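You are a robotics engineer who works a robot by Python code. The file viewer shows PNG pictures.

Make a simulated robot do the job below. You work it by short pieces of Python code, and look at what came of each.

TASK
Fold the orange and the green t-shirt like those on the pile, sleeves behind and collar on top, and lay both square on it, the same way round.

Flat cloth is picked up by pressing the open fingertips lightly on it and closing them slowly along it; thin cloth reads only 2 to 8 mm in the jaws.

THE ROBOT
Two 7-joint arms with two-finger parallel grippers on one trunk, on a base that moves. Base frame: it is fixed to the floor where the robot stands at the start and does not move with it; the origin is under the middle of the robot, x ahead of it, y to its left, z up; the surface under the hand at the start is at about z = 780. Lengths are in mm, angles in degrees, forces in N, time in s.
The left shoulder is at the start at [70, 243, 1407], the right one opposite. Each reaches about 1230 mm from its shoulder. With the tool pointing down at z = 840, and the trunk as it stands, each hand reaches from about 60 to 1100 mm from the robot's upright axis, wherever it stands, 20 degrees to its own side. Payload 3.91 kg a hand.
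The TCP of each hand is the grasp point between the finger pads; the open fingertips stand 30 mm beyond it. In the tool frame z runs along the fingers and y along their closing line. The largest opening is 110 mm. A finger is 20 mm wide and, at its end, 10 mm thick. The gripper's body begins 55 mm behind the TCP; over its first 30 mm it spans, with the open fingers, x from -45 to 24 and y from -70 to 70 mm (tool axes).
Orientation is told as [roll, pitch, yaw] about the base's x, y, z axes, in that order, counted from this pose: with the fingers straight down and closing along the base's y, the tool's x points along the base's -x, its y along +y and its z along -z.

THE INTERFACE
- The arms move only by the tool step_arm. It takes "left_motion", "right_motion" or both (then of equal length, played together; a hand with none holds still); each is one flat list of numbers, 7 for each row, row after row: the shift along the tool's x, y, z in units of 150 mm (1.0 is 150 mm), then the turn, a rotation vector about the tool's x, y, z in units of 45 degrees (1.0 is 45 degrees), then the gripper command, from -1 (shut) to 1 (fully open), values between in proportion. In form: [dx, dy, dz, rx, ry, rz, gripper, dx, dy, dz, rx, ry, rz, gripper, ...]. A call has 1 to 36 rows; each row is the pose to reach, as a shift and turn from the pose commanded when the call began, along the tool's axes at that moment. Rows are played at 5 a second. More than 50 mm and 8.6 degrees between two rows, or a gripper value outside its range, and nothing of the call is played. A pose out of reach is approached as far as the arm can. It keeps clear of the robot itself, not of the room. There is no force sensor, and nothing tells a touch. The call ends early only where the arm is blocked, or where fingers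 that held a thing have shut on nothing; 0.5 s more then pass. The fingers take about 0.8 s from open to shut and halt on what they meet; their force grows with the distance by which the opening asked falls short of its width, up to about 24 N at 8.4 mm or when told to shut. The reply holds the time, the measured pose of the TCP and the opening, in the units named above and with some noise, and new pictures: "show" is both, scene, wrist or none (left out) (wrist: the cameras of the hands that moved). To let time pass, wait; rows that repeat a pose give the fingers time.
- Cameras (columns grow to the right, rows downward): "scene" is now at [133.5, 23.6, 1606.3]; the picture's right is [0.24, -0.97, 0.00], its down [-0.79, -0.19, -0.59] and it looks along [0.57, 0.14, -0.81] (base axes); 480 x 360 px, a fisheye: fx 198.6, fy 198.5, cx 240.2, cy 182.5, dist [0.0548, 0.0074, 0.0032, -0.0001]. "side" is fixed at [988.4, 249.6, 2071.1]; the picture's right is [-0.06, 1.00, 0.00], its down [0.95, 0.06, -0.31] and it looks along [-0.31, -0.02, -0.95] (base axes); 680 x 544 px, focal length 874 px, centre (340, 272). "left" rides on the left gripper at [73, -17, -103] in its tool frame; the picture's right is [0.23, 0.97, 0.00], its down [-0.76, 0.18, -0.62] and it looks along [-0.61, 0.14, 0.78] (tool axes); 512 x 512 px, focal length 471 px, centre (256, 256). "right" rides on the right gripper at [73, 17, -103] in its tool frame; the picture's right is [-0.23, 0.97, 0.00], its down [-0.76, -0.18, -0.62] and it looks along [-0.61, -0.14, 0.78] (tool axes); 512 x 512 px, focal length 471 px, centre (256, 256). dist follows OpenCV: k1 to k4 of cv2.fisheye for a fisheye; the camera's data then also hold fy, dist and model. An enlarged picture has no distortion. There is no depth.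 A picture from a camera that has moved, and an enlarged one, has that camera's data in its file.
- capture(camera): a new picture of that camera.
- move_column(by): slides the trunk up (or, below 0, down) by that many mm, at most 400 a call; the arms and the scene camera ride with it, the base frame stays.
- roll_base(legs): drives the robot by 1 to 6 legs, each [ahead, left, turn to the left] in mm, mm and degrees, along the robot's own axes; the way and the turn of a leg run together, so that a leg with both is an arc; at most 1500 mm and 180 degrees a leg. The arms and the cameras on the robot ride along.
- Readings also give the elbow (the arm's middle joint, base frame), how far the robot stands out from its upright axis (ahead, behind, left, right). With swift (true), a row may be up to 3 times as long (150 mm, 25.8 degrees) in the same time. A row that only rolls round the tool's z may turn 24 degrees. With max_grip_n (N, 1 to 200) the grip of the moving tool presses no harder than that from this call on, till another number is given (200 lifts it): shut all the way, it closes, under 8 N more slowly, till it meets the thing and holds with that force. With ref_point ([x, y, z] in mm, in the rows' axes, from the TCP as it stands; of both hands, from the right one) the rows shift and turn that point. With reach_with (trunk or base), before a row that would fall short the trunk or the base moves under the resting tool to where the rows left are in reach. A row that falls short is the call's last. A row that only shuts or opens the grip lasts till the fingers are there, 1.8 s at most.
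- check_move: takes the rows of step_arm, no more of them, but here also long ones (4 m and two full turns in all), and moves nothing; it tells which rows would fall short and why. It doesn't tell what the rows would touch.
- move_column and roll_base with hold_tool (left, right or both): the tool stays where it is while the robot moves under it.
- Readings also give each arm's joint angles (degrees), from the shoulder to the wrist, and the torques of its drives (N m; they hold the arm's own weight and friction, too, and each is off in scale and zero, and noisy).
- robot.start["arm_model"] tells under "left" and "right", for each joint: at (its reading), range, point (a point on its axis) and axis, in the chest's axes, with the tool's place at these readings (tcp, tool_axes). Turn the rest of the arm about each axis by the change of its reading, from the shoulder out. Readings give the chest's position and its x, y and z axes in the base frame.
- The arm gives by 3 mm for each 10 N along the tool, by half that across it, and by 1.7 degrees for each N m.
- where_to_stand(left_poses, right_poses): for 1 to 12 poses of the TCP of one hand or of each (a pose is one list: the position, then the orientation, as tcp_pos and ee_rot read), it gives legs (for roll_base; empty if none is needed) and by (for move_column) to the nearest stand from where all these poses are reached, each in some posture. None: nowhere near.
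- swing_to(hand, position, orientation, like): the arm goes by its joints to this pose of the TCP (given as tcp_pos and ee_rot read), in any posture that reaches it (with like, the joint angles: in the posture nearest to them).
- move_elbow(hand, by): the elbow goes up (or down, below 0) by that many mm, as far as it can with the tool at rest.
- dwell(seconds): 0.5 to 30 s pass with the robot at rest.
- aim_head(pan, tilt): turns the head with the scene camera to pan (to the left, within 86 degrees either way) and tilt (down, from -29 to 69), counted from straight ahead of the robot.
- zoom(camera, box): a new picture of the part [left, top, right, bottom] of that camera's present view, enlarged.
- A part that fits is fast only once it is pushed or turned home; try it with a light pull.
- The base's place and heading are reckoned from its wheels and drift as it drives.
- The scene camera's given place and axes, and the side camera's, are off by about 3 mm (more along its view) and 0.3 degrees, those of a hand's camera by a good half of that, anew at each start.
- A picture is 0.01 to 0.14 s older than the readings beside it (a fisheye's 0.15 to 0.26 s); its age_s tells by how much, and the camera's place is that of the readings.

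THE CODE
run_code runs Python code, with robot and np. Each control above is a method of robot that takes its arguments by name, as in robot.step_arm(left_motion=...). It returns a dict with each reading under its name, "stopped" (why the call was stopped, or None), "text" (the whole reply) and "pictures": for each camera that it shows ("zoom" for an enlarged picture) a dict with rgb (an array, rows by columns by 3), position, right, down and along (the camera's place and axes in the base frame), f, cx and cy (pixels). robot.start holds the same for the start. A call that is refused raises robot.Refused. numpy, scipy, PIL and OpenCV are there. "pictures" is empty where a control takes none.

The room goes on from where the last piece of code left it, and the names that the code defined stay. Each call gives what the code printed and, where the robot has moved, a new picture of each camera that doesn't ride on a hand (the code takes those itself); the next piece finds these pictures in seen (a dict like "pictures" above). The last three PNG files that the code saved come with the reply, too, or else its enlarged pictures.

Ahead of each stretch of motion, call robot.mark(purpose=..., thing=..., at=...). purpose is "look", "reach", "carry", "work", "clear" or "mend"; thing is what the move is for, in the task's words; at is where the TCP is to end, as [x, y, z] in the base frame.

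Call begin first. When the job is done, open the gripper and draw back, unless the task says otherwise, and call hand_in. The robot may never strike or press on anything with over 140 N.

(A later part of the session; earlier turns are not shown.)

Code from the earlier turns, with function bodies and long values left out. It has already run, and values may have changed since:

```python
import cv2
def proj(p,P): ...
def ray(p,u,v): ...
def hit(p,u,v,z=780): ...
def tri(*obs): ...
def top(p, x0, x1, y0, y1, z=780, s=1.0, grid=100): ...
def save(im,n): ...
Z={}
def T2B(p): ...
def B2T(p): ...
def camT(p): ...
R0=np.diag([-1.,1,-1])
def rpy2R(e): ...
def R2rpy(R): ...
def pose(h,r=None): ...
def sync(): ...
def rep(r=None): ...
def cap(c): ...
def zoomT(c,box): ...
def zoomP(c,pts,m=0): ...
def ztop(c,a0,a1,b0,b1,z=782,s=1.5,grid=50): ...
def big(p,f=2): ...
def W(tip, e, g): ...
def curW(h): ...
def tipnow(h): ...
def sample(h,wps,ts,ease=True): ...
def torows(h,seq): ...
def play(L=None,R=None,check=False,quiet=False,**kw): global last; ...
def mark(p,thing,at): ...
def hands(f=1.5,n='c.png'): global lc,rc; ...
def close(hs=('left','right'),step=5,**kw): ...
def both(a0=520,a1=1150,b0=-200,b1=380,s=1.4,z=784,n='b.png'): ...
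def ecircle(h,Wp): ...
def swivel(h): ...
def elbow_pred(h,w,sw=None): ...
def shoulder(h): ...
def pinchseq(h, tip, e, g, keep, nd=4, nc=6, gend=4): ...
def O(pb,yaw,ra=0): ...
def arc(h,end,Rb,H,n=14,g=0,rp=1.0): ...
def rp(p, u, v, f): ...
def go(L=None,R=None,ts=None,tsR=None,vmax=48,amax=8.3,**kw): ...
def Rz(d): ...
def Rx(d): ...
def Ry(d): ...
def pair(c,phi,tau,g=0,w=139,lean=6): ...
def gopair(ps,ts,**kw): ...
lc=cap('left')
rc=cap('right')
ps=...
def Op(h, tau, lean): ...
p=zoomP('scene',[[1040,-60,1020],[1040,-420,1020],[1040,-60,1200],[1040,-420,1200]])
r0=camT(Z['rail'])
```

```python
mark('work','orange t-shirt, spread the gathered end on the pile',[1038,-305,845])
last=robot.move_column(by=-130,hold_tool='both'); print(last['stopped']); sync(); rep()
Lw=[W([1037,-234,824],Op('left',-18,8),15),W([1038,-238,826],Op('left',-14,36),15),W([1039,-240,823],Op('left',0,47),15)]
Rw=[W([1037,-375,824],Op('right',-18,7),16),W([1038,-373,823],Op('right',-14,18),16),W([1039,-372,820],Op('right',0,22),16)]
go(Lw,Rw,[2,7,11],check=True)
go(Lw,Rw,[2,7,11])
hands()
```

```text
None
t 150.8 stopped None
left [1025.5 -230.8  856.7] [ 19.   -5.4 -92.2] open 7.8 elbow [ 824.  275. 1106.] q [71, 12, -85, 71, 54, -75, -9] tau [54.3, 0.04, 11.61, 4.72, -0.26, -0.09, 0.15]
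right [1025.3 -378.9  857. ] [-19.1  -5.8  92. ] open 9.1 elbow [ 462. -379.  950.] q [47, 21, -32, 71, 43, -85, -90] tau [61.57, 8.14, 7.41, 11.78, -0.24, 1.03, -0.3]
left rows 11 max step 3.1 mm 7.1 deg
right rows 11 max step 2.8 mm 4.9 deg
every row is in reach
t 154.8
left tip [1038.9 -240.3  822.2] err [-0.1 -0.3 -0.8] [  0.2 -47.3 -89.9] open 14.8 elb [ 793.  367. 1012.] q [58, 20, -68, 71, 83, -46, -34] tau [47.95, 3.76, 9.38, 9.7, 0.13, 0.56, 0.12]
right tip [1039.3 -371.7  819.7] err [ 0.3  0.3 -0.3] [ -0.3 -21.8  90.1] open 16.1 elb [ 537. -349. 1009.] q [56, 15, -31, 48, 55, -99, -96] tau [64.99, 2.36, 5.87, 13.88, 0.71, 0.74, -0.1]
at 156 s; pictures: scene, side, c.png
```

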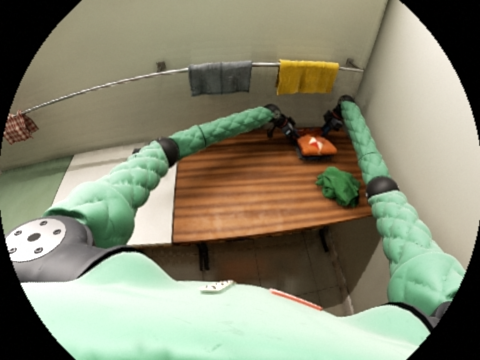

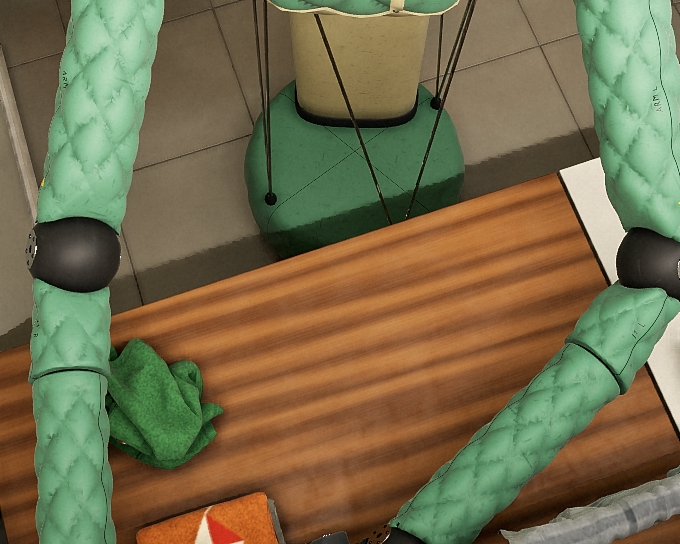

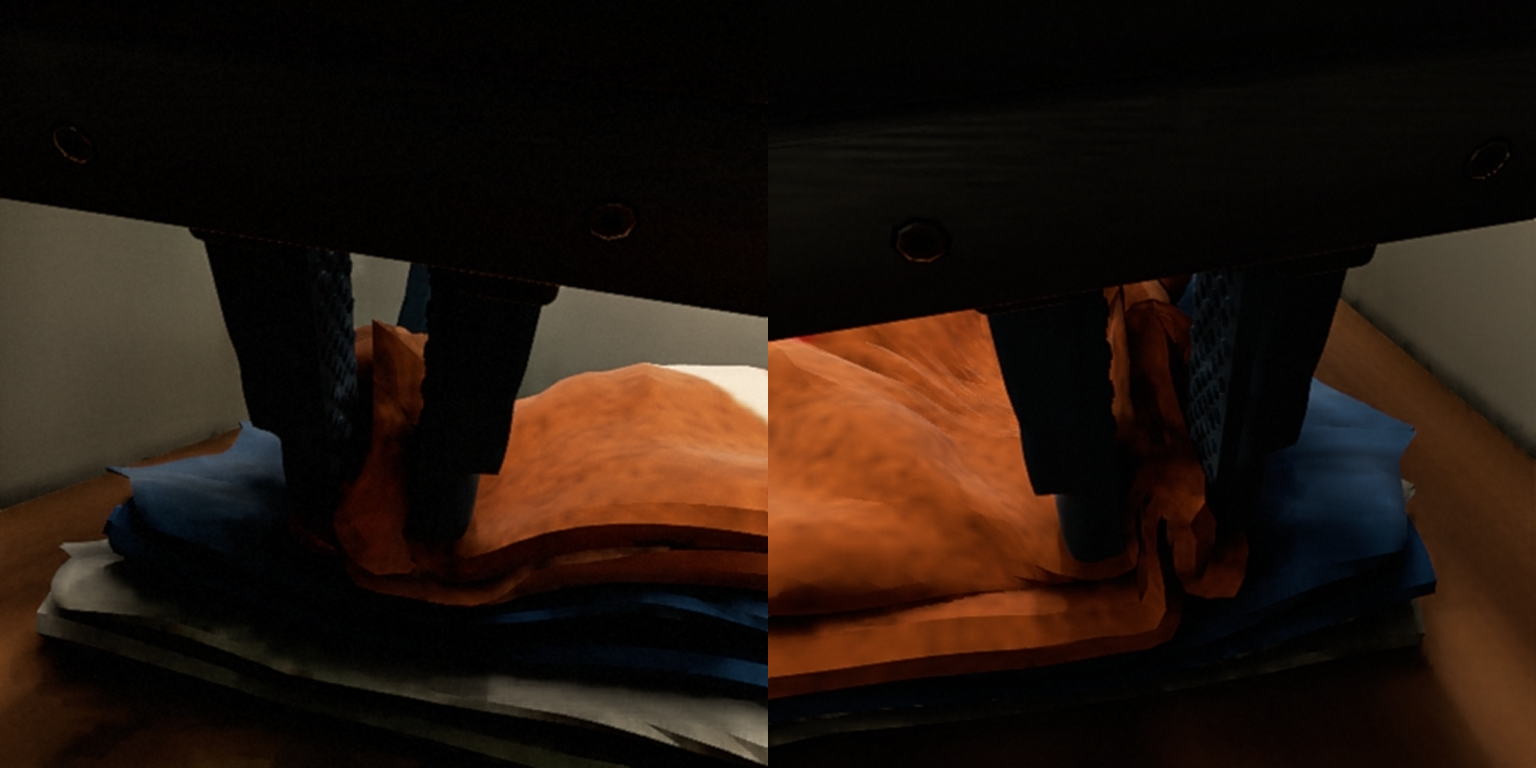

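```python
def spread(h,z,ln,g1,n=10):
    a,R,g=curW(h); s=sample(h,[W([a[0],a[1],z],Op(h,3,ln),g)],[2]); a,R,_=s[-1]
    for i in range(1,n+1):
        gi=g+(g1-g)*i/n; s.append((a+np.array([(gi-g)/2,0,0]),R,gi))
    return s
Ls=spread('left',817,47,62); Rs=spread('right',813,22,62)
play(Ls,Rs,check=True)
play(Ls,Rs)
def hands(f=1.5,n='c.png',gam=1.0):
    global lc,rc
    lc=cap('left');rc=cap('right')
    im=np.hstack([big(lc,f)[::-1,::-1],big(rc,f)[::-1,::-1]])
    save((255*(im/255.)**gam).astype(np.uint8),n)
hands(gam=0.6)
p=zoomP('scene',[[860,-190,780],[1120,-190,880],[860,-430,780],[1120,-430,880]]); save(big(p,2),'a.png')
```

```text
left rows 12 max step 3.1 mm 1.5 deg
right rows 12 max step 3.6 mm 1.5 deg
every row is in reach
t 162.5
left tip [1062.3 -240.8  816.3] err [-0.2 -0.8 -0.7] [ -4.5 -47.4 -86.5] open 62.1 elb [ 793.  348. 1011.] q [58, 18, -66, 65, 87, -49, -39] tau [50.07, 3.14, 8.33, 8.58, 0.22, 0.49, -0.01]
right tip [1062.3 -371.6  812.8] err [ 0.3  0.4 -0.2] [  3.5 -21.9  88.5] open 62.4 elb [ 577. -325. 1050.] q [62, 11, -32, 35, 54, -98, -100] tau [67.93, 0.27, 3.25, 12.52, 0.49, 0.59, 0.04]
at 163 s; pictures: scene, side, c.png, a.png
```

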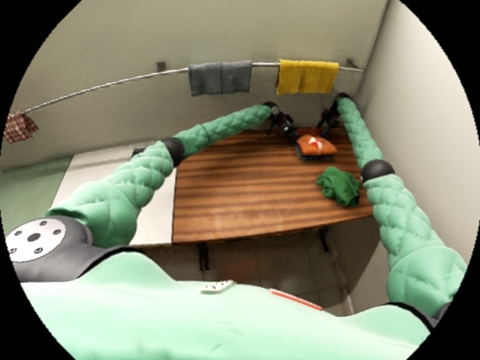

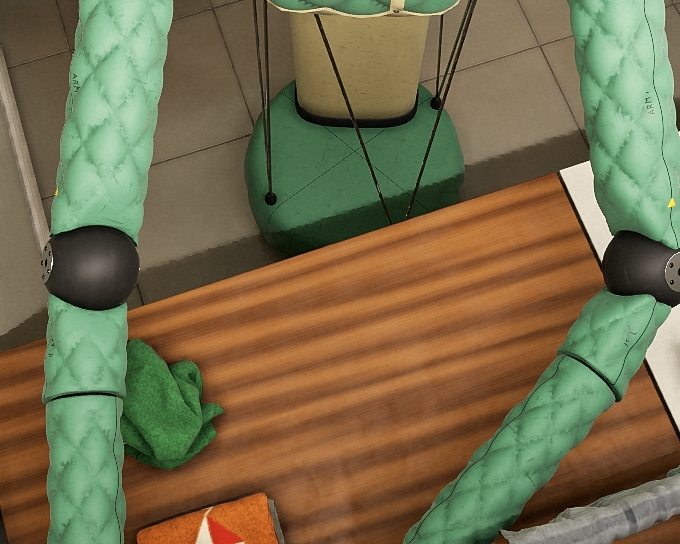

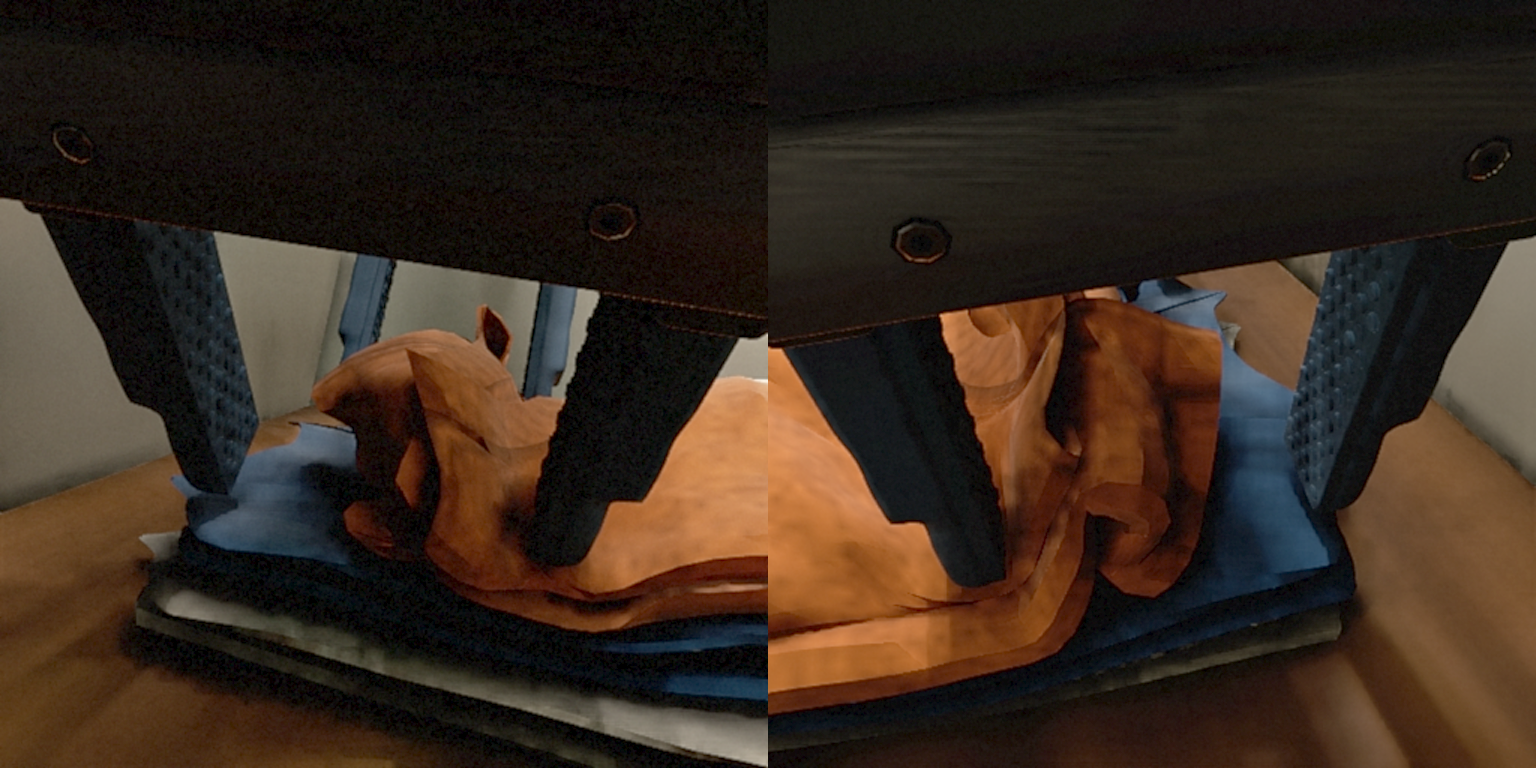

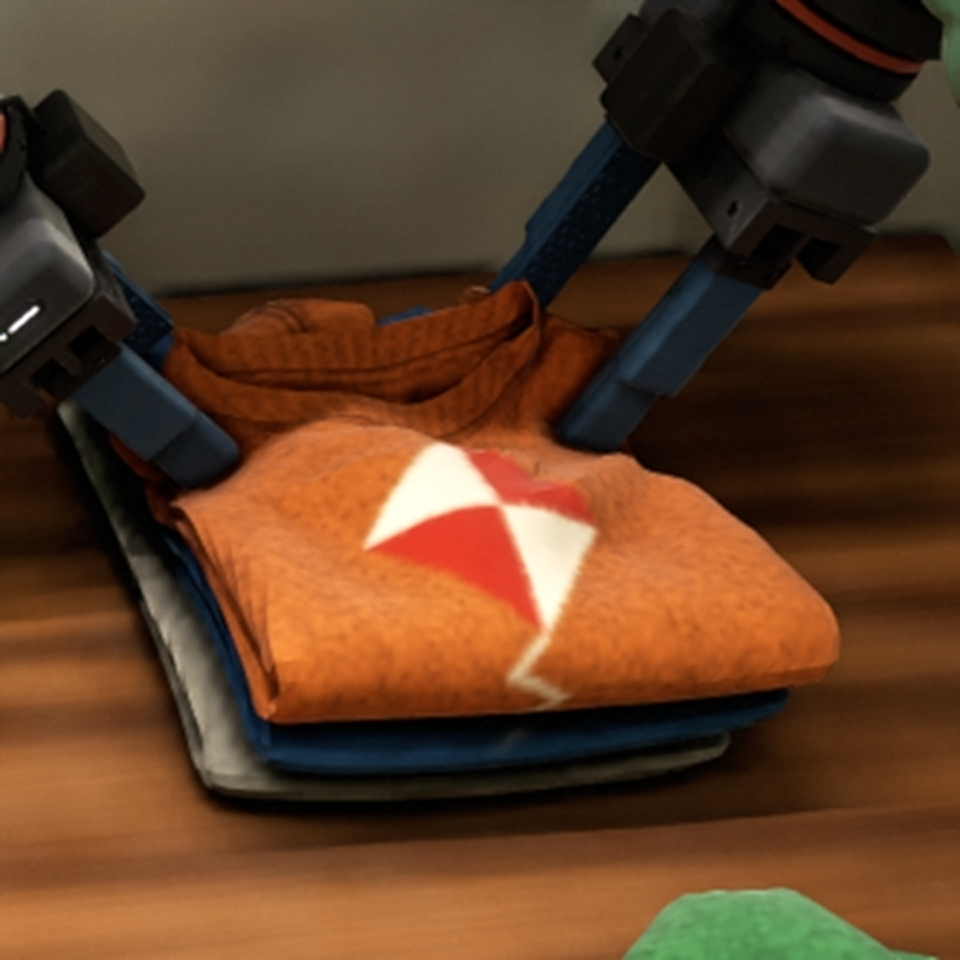

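```python
def Wf(R,g,pt,side):
    # waypoint that puts the lowest corner of one finger (the one towards 'side') at height pt[2], and that finger's middle at pt[0], pt[1]
    y=R[:,1]*np.sign(R[:,1]@np.array(side,float))
    cs=[y*(g/2+t)+R[:,0]*s for t in (0,8) for s in (-10,10)]
    m=y*(g/2+4); tip=np.array(pt,float)-m; tip[2]=pt[2]-min(c[2] for c in cs)
    return W(tip,R,g)
mark('mend','orange t-shirt, smooth the collar end flat',[1090,-305,850])
near=[-1,0,0]
Lw=[Wf(Op('left',-4,47),58,[1028,-244,828],near),Wf(Op('left',-10,47),42,[1052,-246,830],near),Wf(Op('left',-12,47),28,[1076,-246,818],near)]
Rw=[Wf(Op('right',-4,22),58,[1028,-370,828],near),Wf(Op('right',-10,22),42,[1052,-367,830],near),Wf(Op('right',-12,22),28,[1076,-367,818],near)]
print([np.round(w[0]) for w in Lw+Rw])
go(Lw,Rw,[3,7,12],check=True)
go(Lw,Rw,[3,7,12])
hands(gam=0.6)
def pilepic(n='a.png'):
    global pp
    pp=zoomP('scene',[[860,-190,780],[1120,-190,880],[860,-430,780],[1120,-430,880]]); save((255*(big(pp,2)/255.)**0.8).astype(np.uint8),n)
pilepic()
```

```text
[array([1061., -244.,  838.]), array([1077., -246.,  842.]), array([1094., -246.,  830.]), array([1061., -370.,  834.]), array([1077., -367.,  839.]), array([1094., -367.,  826.])]
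left rows 12 max step 9.9 mm 3.0 deg
right rows 12 max step 10.1 mm 3.0 deg
every row is in reach
t 165.4
left tip [1093.4 -246.5  829.1] err [-0.2 -0.5 -0.6] [  17.4  -45.9 -102.6] open 28.6 elb [ 800.  350. 1026.] q [60, 19, -69, 67, 77, -41, -40] tau [50.43, 4.46, 10.86, 8.47, -0.16, 0.67, 0.16]
right tip [1094.5 -366.5  826. ] err [ 0.8  0.5 -0.2] [-12.9 -21.5  95. ] open 28.6 elb [ 553. -335. 1019.] q [58, 13, -29, 44, 55, -88, -102] tau [66.75, 3.34, 4.32, 13.63, 0.25, 0.97, 0.14]
at 168 s; pictures: scene, side, c.png, a.png
```

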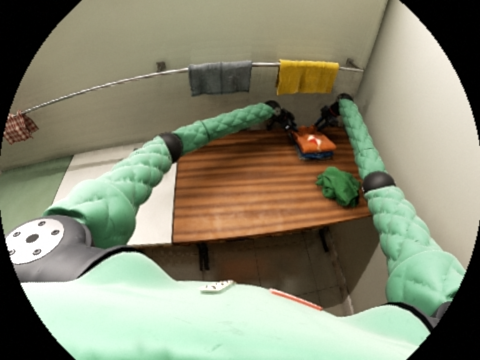

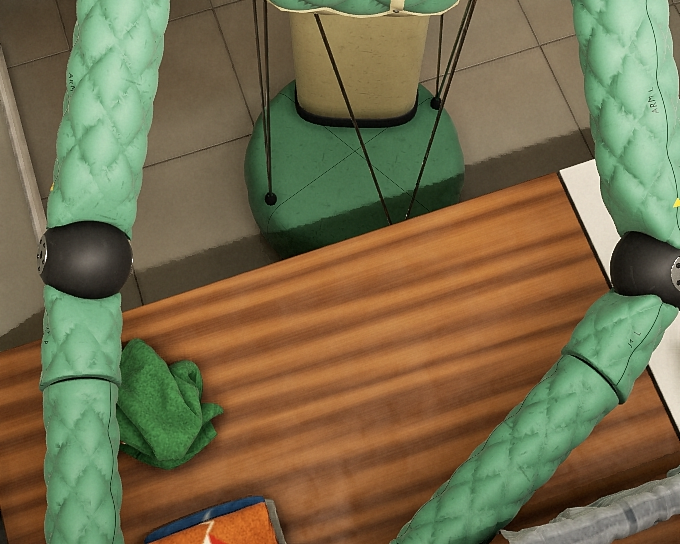

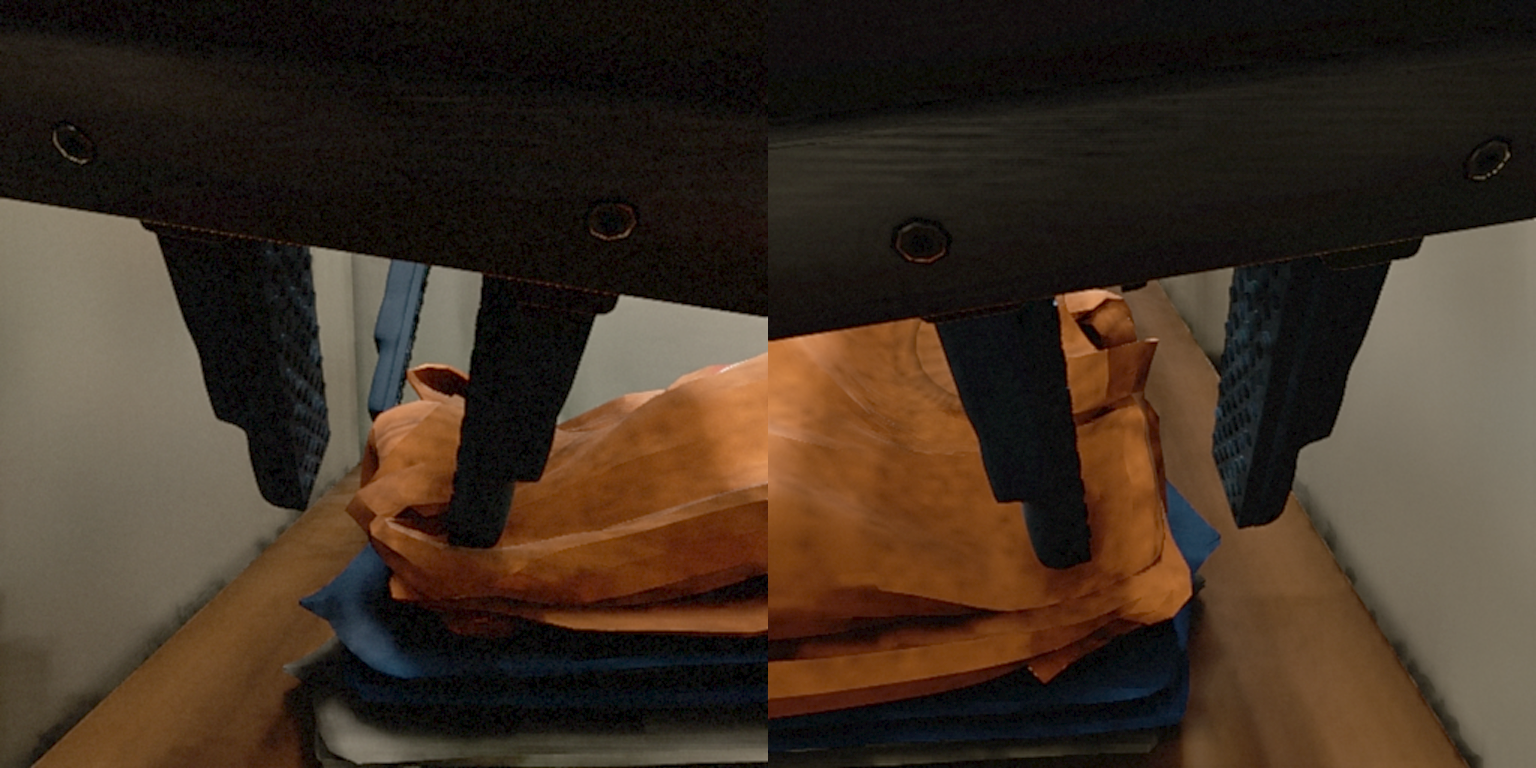

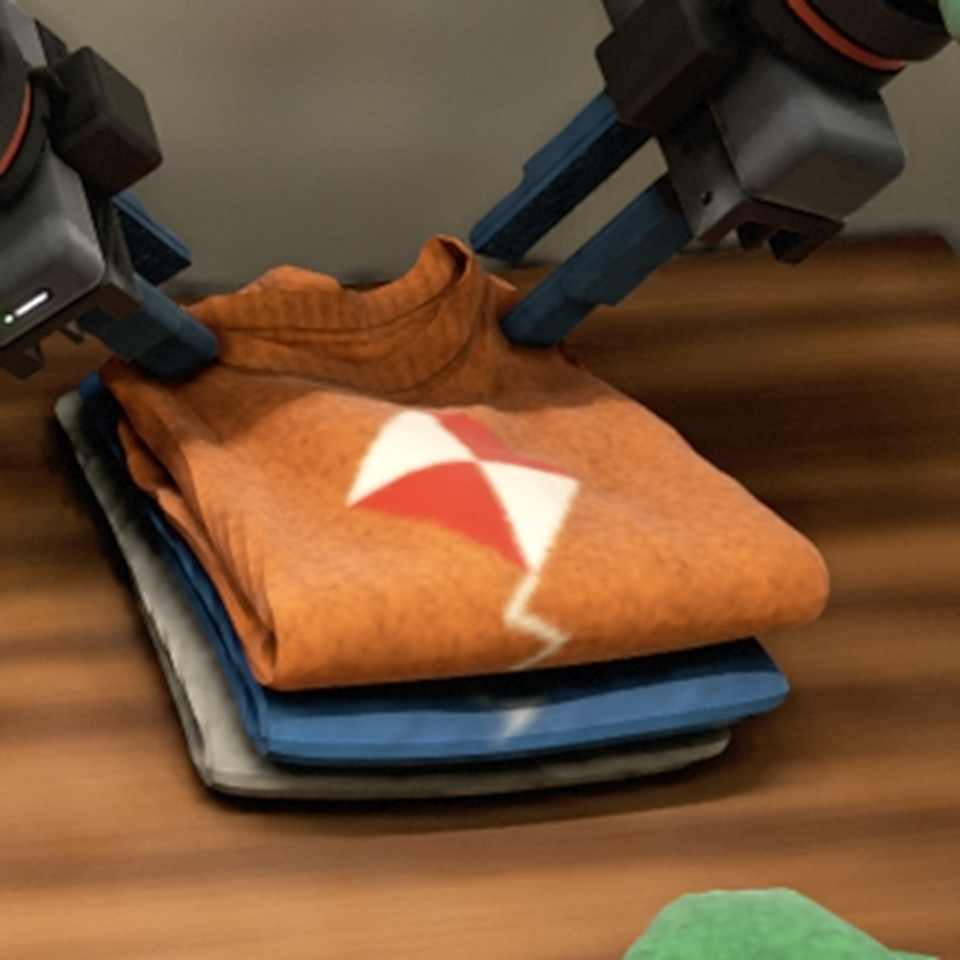

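```python
go([Wf(Op('left',-12,47),28,[1078,-246,808],near)],[Wf(Op('right',-12,22),28,[1078,-367,808],near)],[3])
mark('clear','orange t-shirt',[900,-200,930])
Lw=[Wf(Op('left',-16,47),28,[1072,-240,838],near),W([1010,-170,880],Op('left',-24,34),34),W([860,-10,960],Op('left',-15,10),44)]
Rw=[Wf(Op('right',-16,22),28,[1072,-371,838],near),W([1030,-385,885],Op('right',-22,18),34),W([940,-400,935],Op('right',-18,10),44)]
print([elbow_pred('right',w,s) for w in Rw for s in (None,70)],swivel('right'))
go(Lw,Rw,[4,8,14])
pilepic(); hands(gam=0.7)
```

```text
t 172.4
left tip [1095.3 -246.5  819.4] err [-0.3 -0.5 -0.3] [  17.3  -46.  -102.5] open 28.3 elb [ 798.  347. 1021.] q [59, 18, -69, 65, 78, -41, -42] tau [49.08, 5.23, 8.43, 4.34, -0.25, 0.27, -0.15]
right tip [1096.1 -366.7  817.5] err [0.5 0.3 1.2] [-12.8 -21.5  95. ] open 28.6 elb [ 556. -331. 1020.] q [58, 12, -29, 43, 54, -87, -103] tau [63.9, 0.84, 3.06, 12.95, 0.02, 1.19, 0.17]
[(array([ 546., -347., 1010.]), 982), (array([ 537., -422., 1097.]), 982), (array([ 473., -381.,  955.]), 901), (array([ 453., -493., 1085.]), 901), (array([ 421., -404.,  930.]), 814), (array([ 385., -539., 1094.]), 814)] 31.414102096511698
t 176.3
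left tip [858.2 -10.7 957.9] err [-1.8 -0.7 -2.1] [ 15.2  -9.7 -92.4] open 42.4 elb [ 816.  529. 1118.] q [68, 39, -76, 119, 58, -89, 5] tau [38.46, 6.3, 10.96, 5.47, -0.18, 0.09, -0.09]
right tip [ 940.7 -399.1  934.2] err [ 0.7  0.9 -0.8] [-18.2  -9.4  93.2] open 44.5 elb [ 403. -433.  953.] q [44, 29, -26, 87, 52, -97, -86] tau [54.49, 10.87, 9.02, 12.29, 0.38, 1.06, -0.03]
at 176 s; pictures: scene, side, a.png, c.png
```

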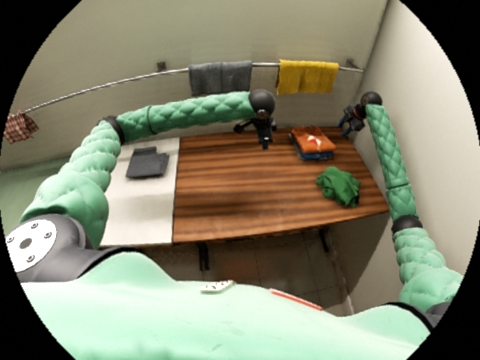

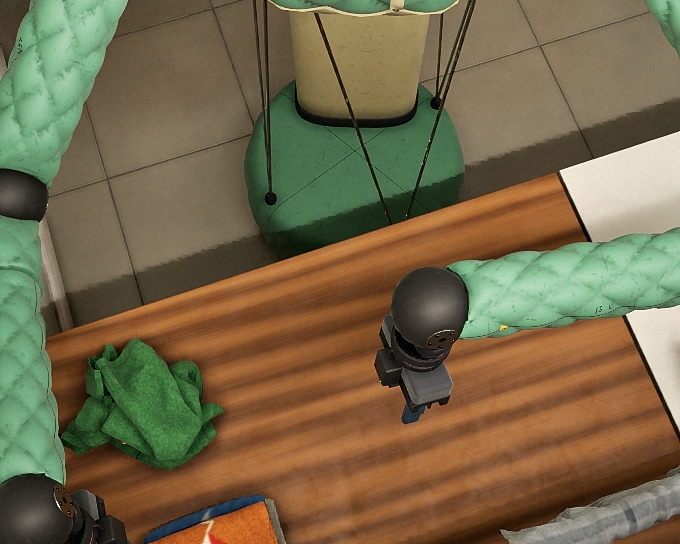

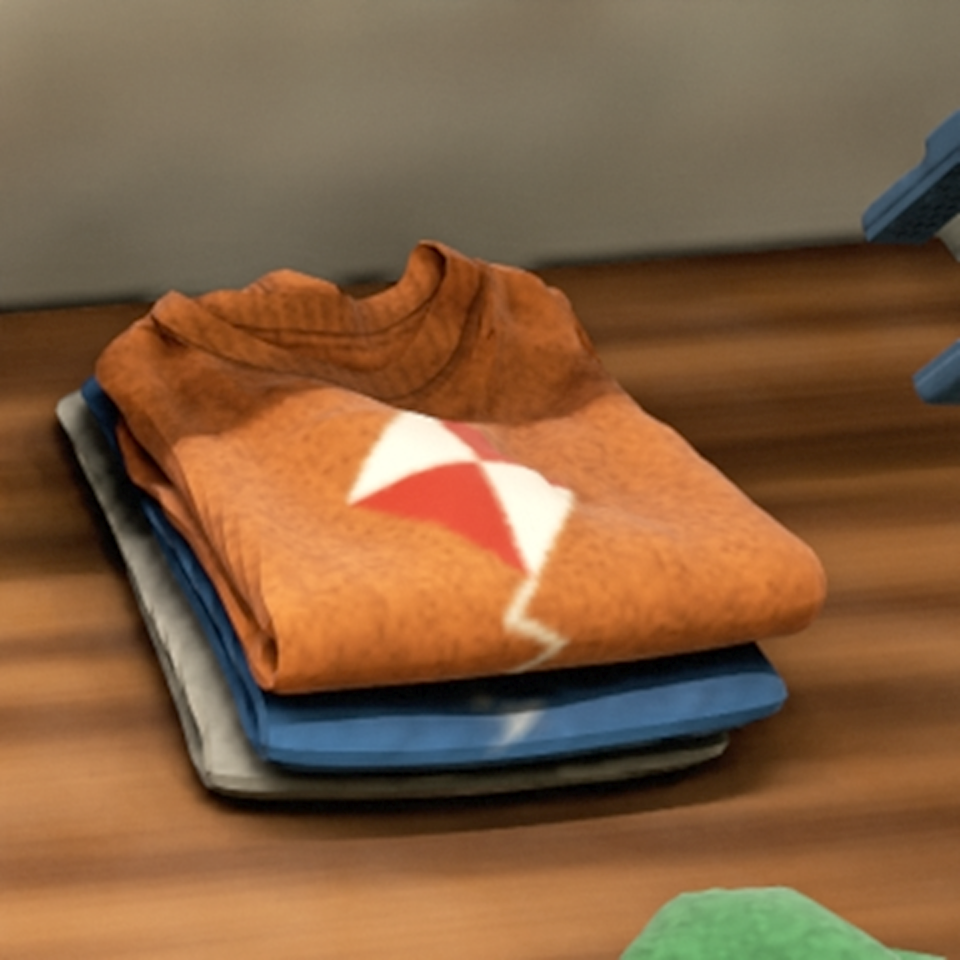

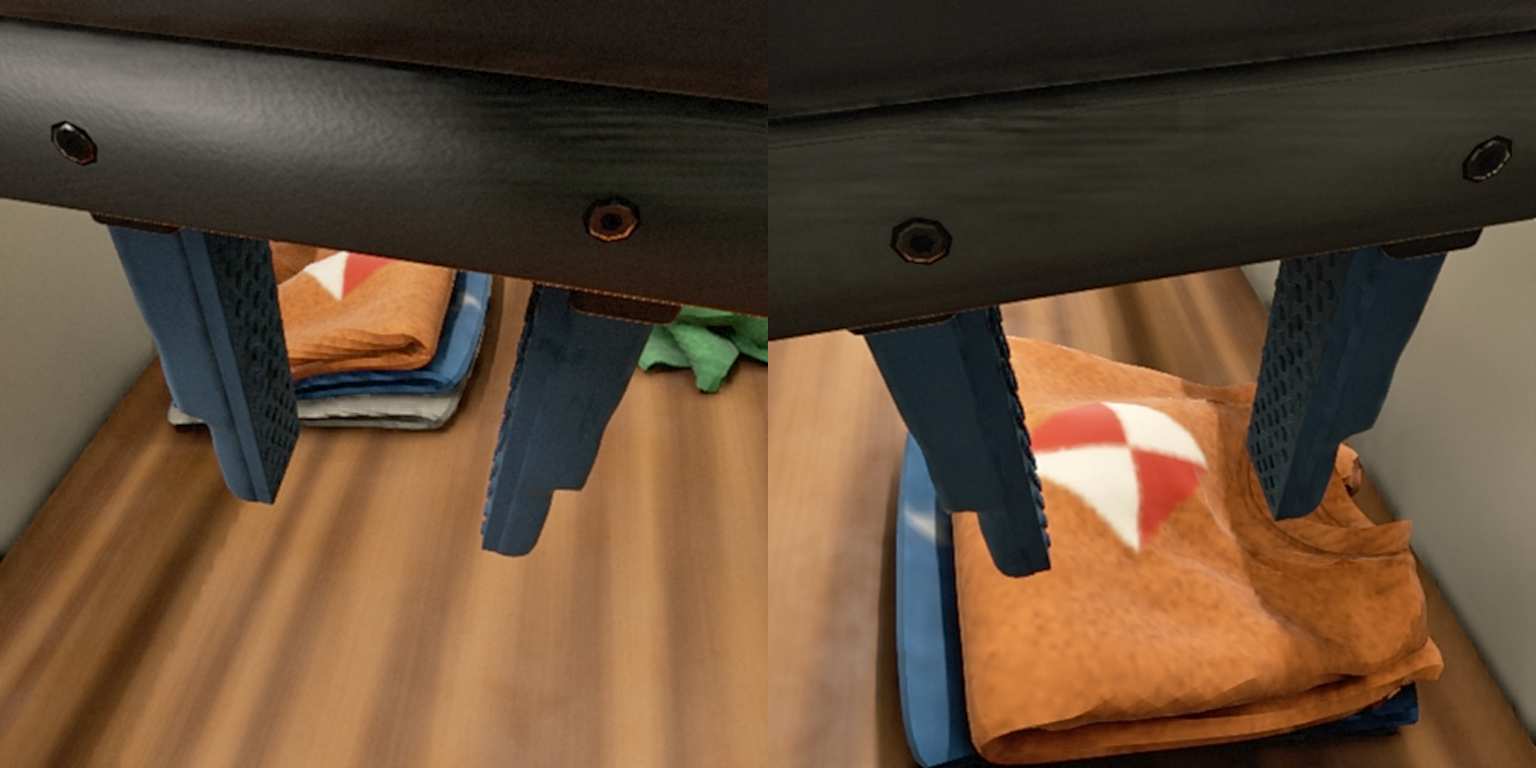

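```python
R_=lambda u,v: rp(rc,u-768,v,1.5)
for n,a,b in [('kite centre',R_(1131,446),(pp,478/2,461/2)),('kite right',R_(1138,550),(pp,574/2,492/2)),('collar tip R',R_(1411,521),(pp,428/2,241/2)),('kite left',R_(1110,402),(pp,349/2,503/2))]:
    X,e=tri(a,b); print(n,np.round(X),np.round(e,1))
save(top(rc,860,1140,-440,-180,830,3,50),'c.png')
g1=zoomP('side',[[590,-230,780],[830,-230,840],[590,-490,780],[830,-490,840]]); save(big(g1,1.5)[::-1,::-1].copy(),'a.png')
g2=zoomP('scene',[[600,-240,780],[820,-240,830],[600,-480,780],[820,-480,830]]); save(big(g2,2),'b.png')
```

```text
kite centre [ 975. -303.  854.] [2.5 2.5]
kite right [ 974. -340.  837.] [2.3 2.3]
collar tip R [1098. -333.  844.] [2.9 2.9]
kite left [ 975. -263.  842.] [3.8 3.8]
at 176 s; pictures: c.png, a.png, b.png
```

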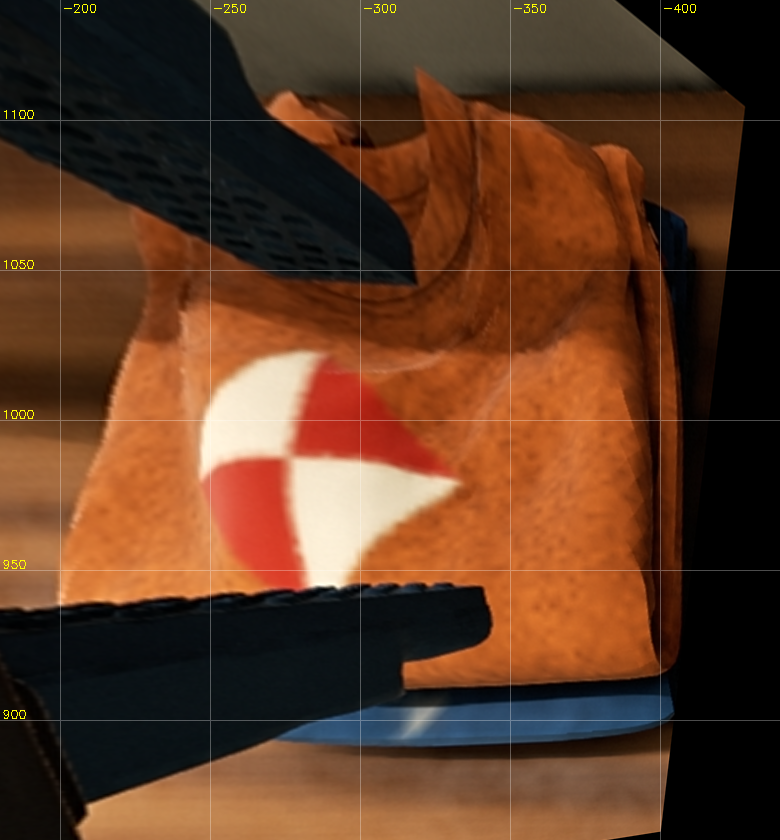

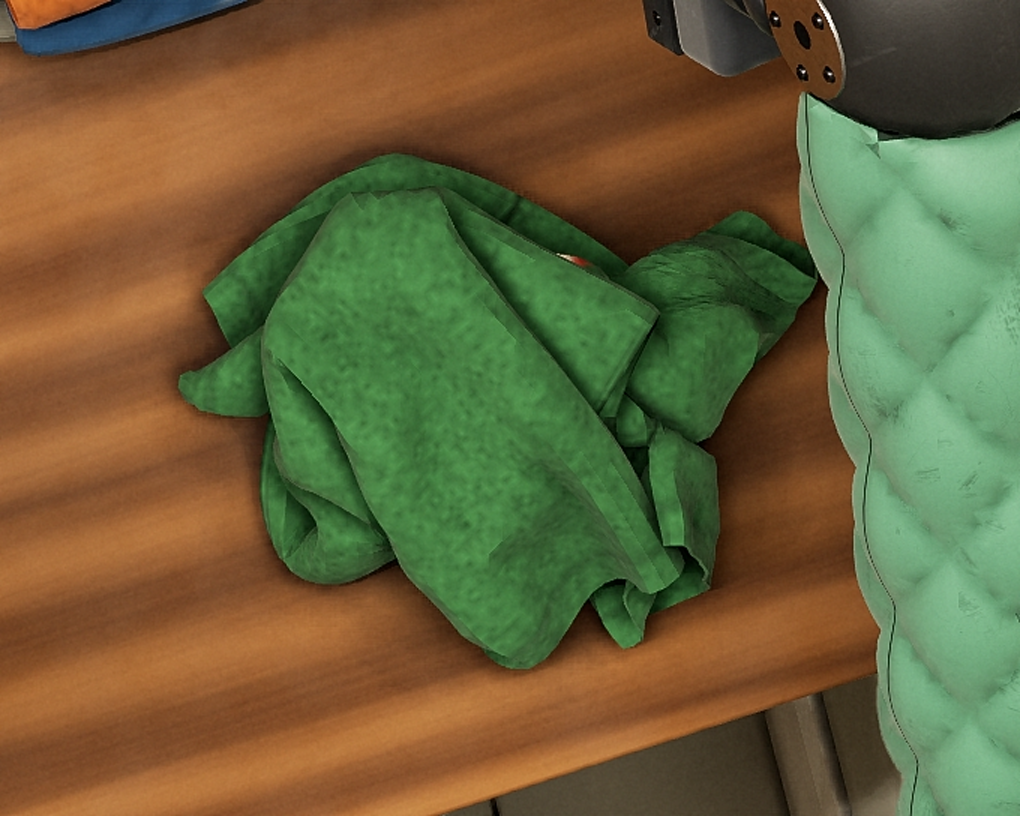

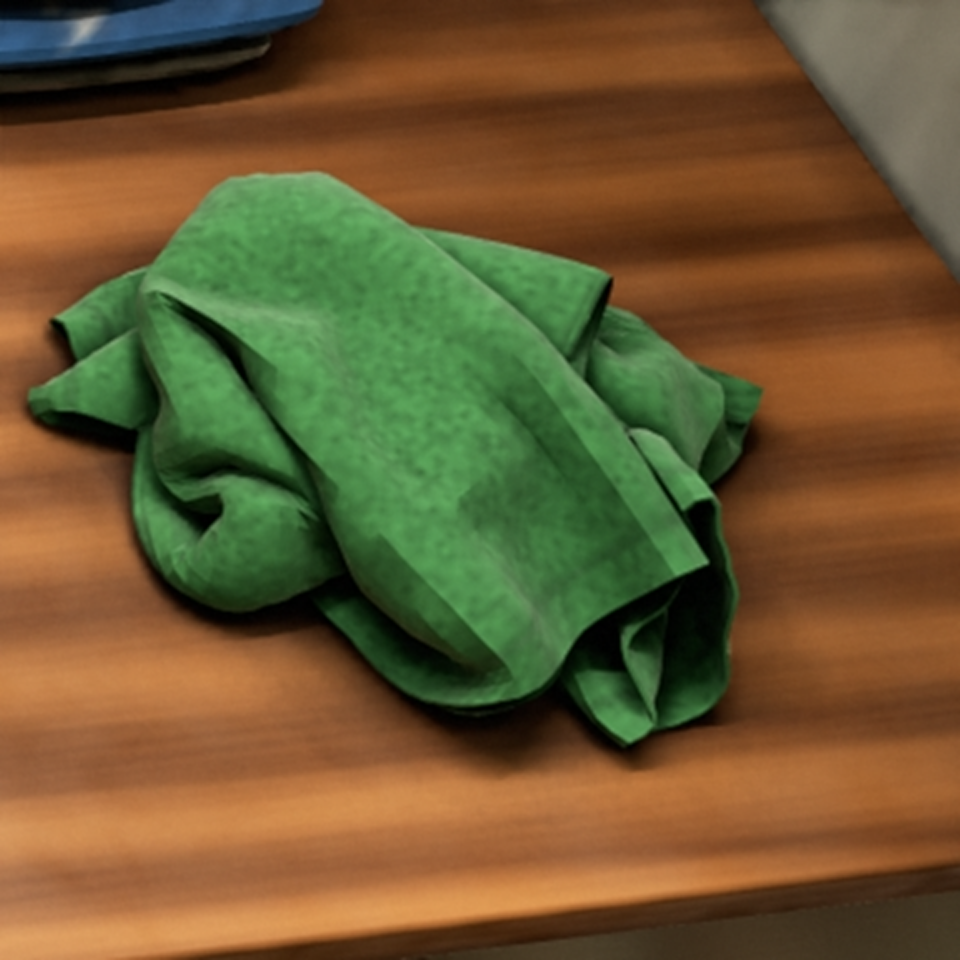

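```python
def enh(im,g=0.7):
    G=im[...,1].astype(np.float32); cl=cv2.createCLAHE(3.0,(4,4)).apply(im[...,1]).astype(np.float32)
    return np.clip(im*((cl+8)/(G+8))[...,None],0,255).astype(np.uint8)
ga=zoomT('side',[45,385,155,473]); gb=zoomT('side',[140,380,250,468]); gc=zoomT('side',[70,325,180,413])
for q,n in ((ga,'a.png'),(gb,'b.png'),(gc,'c.png')): save(enh(big(q,1.5)[::-1,::-1].copy()),n)
```

```text
at 176 s; pictures: a.png, b.png, c.png
```

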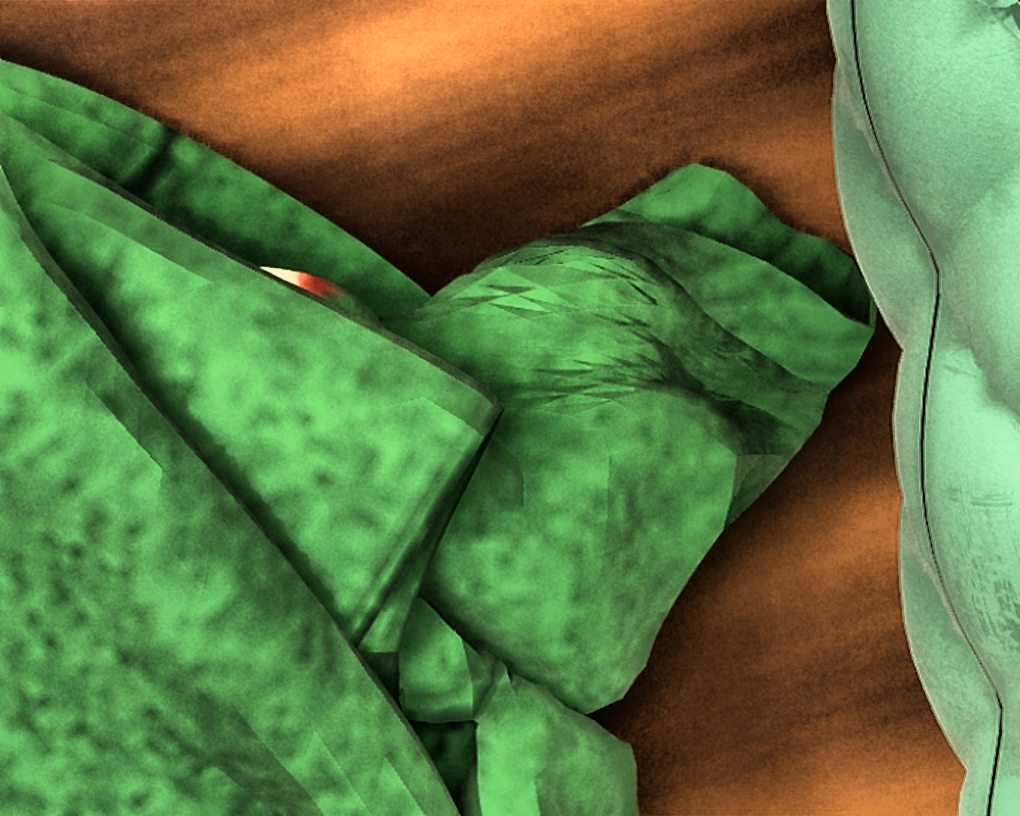

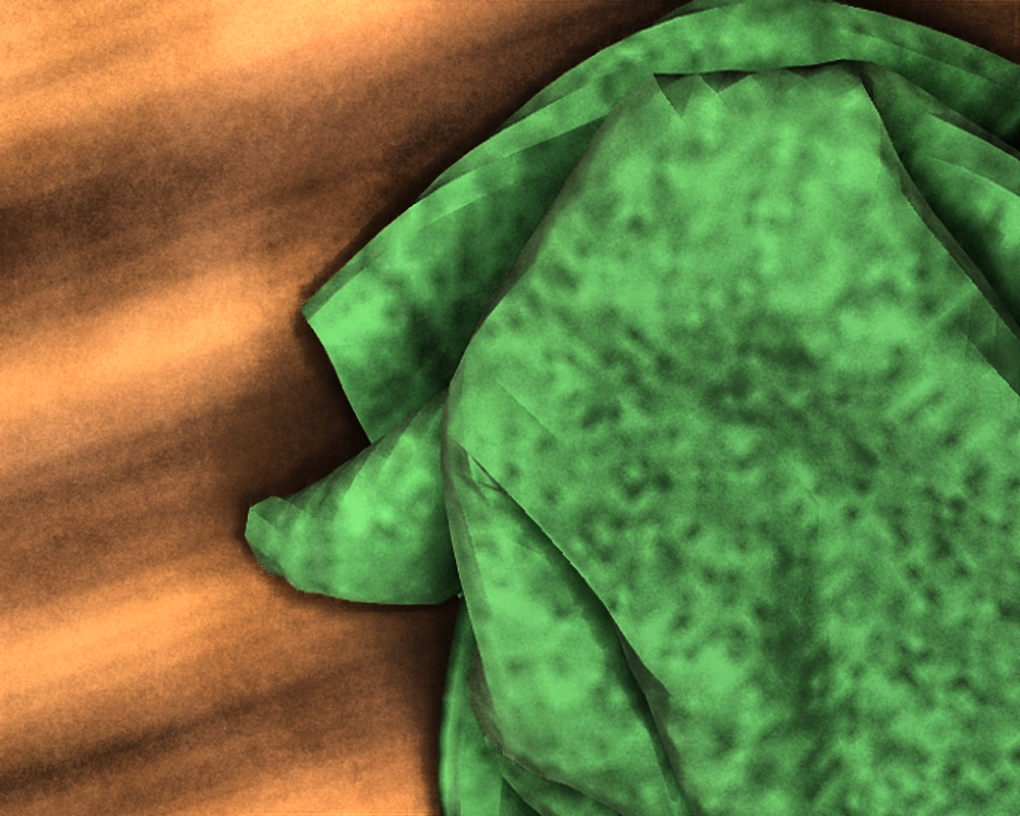

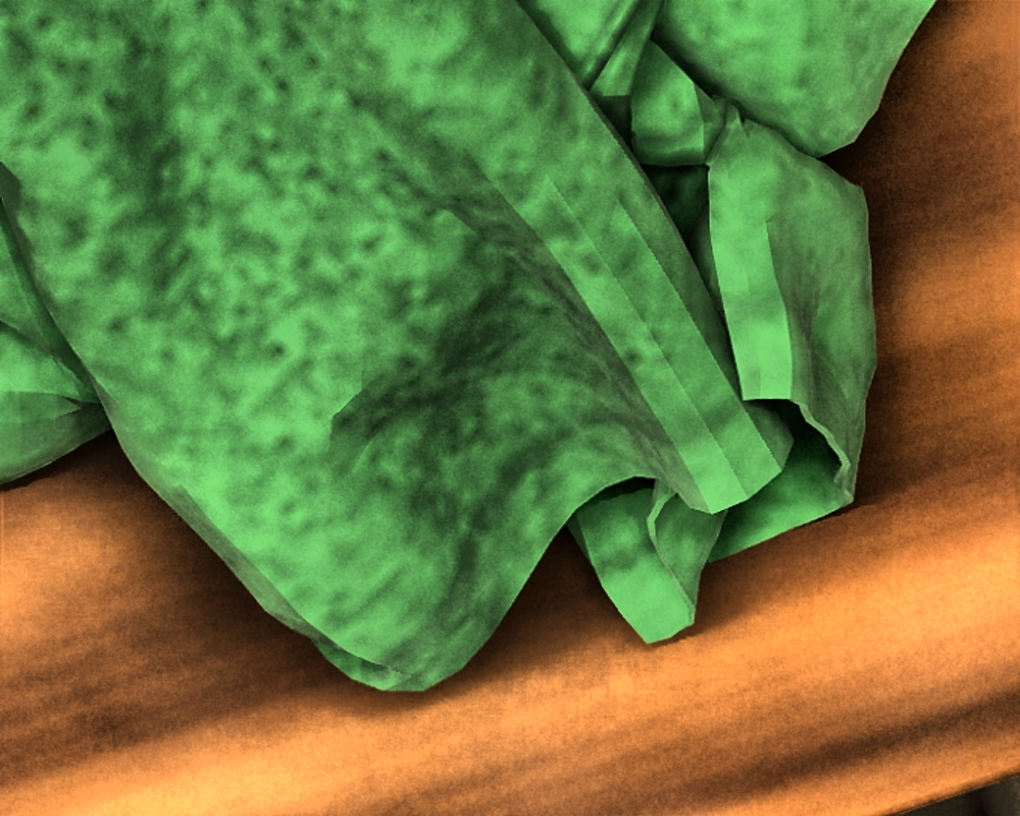

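```python
G=lambda u,v: rp(g1,u,v,1.5)
for n,a,b in [('corner',G(658,313),(g2,611/2,277/2)),('edge in',G(600,412),(g2,575/2,362/2)),('fold edge',G(455,215),(g2,420/2,229/2)),('right end',G(815,275),(g2,762/2,390/2)),('hem top',G(650,593),(g2,678/2,575/2)),('left sleeve',G(204,295),(g2,50/2,320/2)),('left tip',G(179,385),(g2,28/2,400/2)),('hump',G(755,330),(g2,724/2,395/2)),('near tip',G(625,648),(g2,628/2,745/2)),('tube top',G(684,547),(g2,712/2,498/2))]:
    X,e=tri(a,b); print(n,np.round(X),np.round(e,1))
```

```text
corner [ 744. -409.  843.] [1.7 1.7]
edge in [ 715. -382.  842.] [0.3 0.3]
fold edge [ 790. -363.  822.] [10.1 10.1]
right end [ 728. -478.  794.] [1.2 1.2]
hem top [ 643. -384.  833.] [1.1 1.1]
left sleeve [ 791. -264.  781.] [1.3 1.3]
left tip [ 762. -246.  779.] [1. 1.]
hump [ 718. -450.  809.] [0. 0.]
near tip [ 612. -378.  786.] [1.6 1.6]
tube top [ 660. -397.  846.] [1.7 1.7]
at 176 s; pictures: none, as the robot has not moved
```

```python
mark('work','orange t-shirt, pat it flat',[980,-300,855])
Rw=[W([978,-310,885],Op('right',-8,6),24),W([984,-300,852],Op('right',-6,4),24),W([984,-300,822],Op('right',-6,4),24)]
Lw=[W([800,120,975],Op('left',-15,8),44),W([740,230,990],Op('left',-15,5),44),W([700,300,1000],Op('left',-15,0),44)]
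go(Lw,Rw,[5,8,12])
mark('reach','green t-shirt, free corner',[747,-399,900])
go(None,[W([980,-302,868],Op('right',-8,6),26),W([900,-350,915],O(-14,75),30)],[4,9],quiet=True)
last=robot.move_column(by=200,hold_tool='right'); print(last['stopped']); sync(); rep()
pilepic()
w=W([747,-399,870],O(-14,47),34); print(swivel('right'),[elbow_pred('right',w,s) for s in (None,45,60)])
```

```text
t 179.3
left tip [742.3 222.6 986.1] err [ 42.3 -77.4 -13.9] [ 15.1  -5.3 -91.1] open 42.4 elb [ 707.  743. 1174.] q [64, 66, -74, 145, 62, -91, 7] tau [24.65, 15.35, 8.24, 2.63, -0.26, -0.06, 0.19]
right tip [ 984.5 -300.8  850.9] err [ 0.5 -0.8 28.9] [-6.  -3.6 90.4] open 23.4 elb [ 471. -372.  951.] q [48, 20, -37, 78, 44, -101, -80] tau [58.69, 3.2, 8.36, 15.12, -0.09, 0.72, 0.17]
None
t 184.9 stopped None
left [ 734.6  225.6 1214.2] [ 15.1  -5.3 -91.1] open 42.4 elbow [ 706.  745. 1378.] q [65, 66, -75, 145, 62, -90, 7] tau [24.73, 14.15, 7.61, 4.28, -0.07, -0.03, 0.3]
right [ 893.1 -349.9  973. ] [-13.4  -3.5  75.5] open 29.4 elbow [ 347. -391. 1080.] q [33, 27, -32, 88, 37, -89, -68] tau [46.4, 11.24, 7.79, 12.67, -0.28, 0.93, -0.08]
41.41125610593271 [(array([ 197., -388., 1032.]), 741), (array([ 195., -406., 1045.]), 741), (array([ 200., -477., 1109.]), 741)]
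at 185 s; pictures: scene, side, a.png
```

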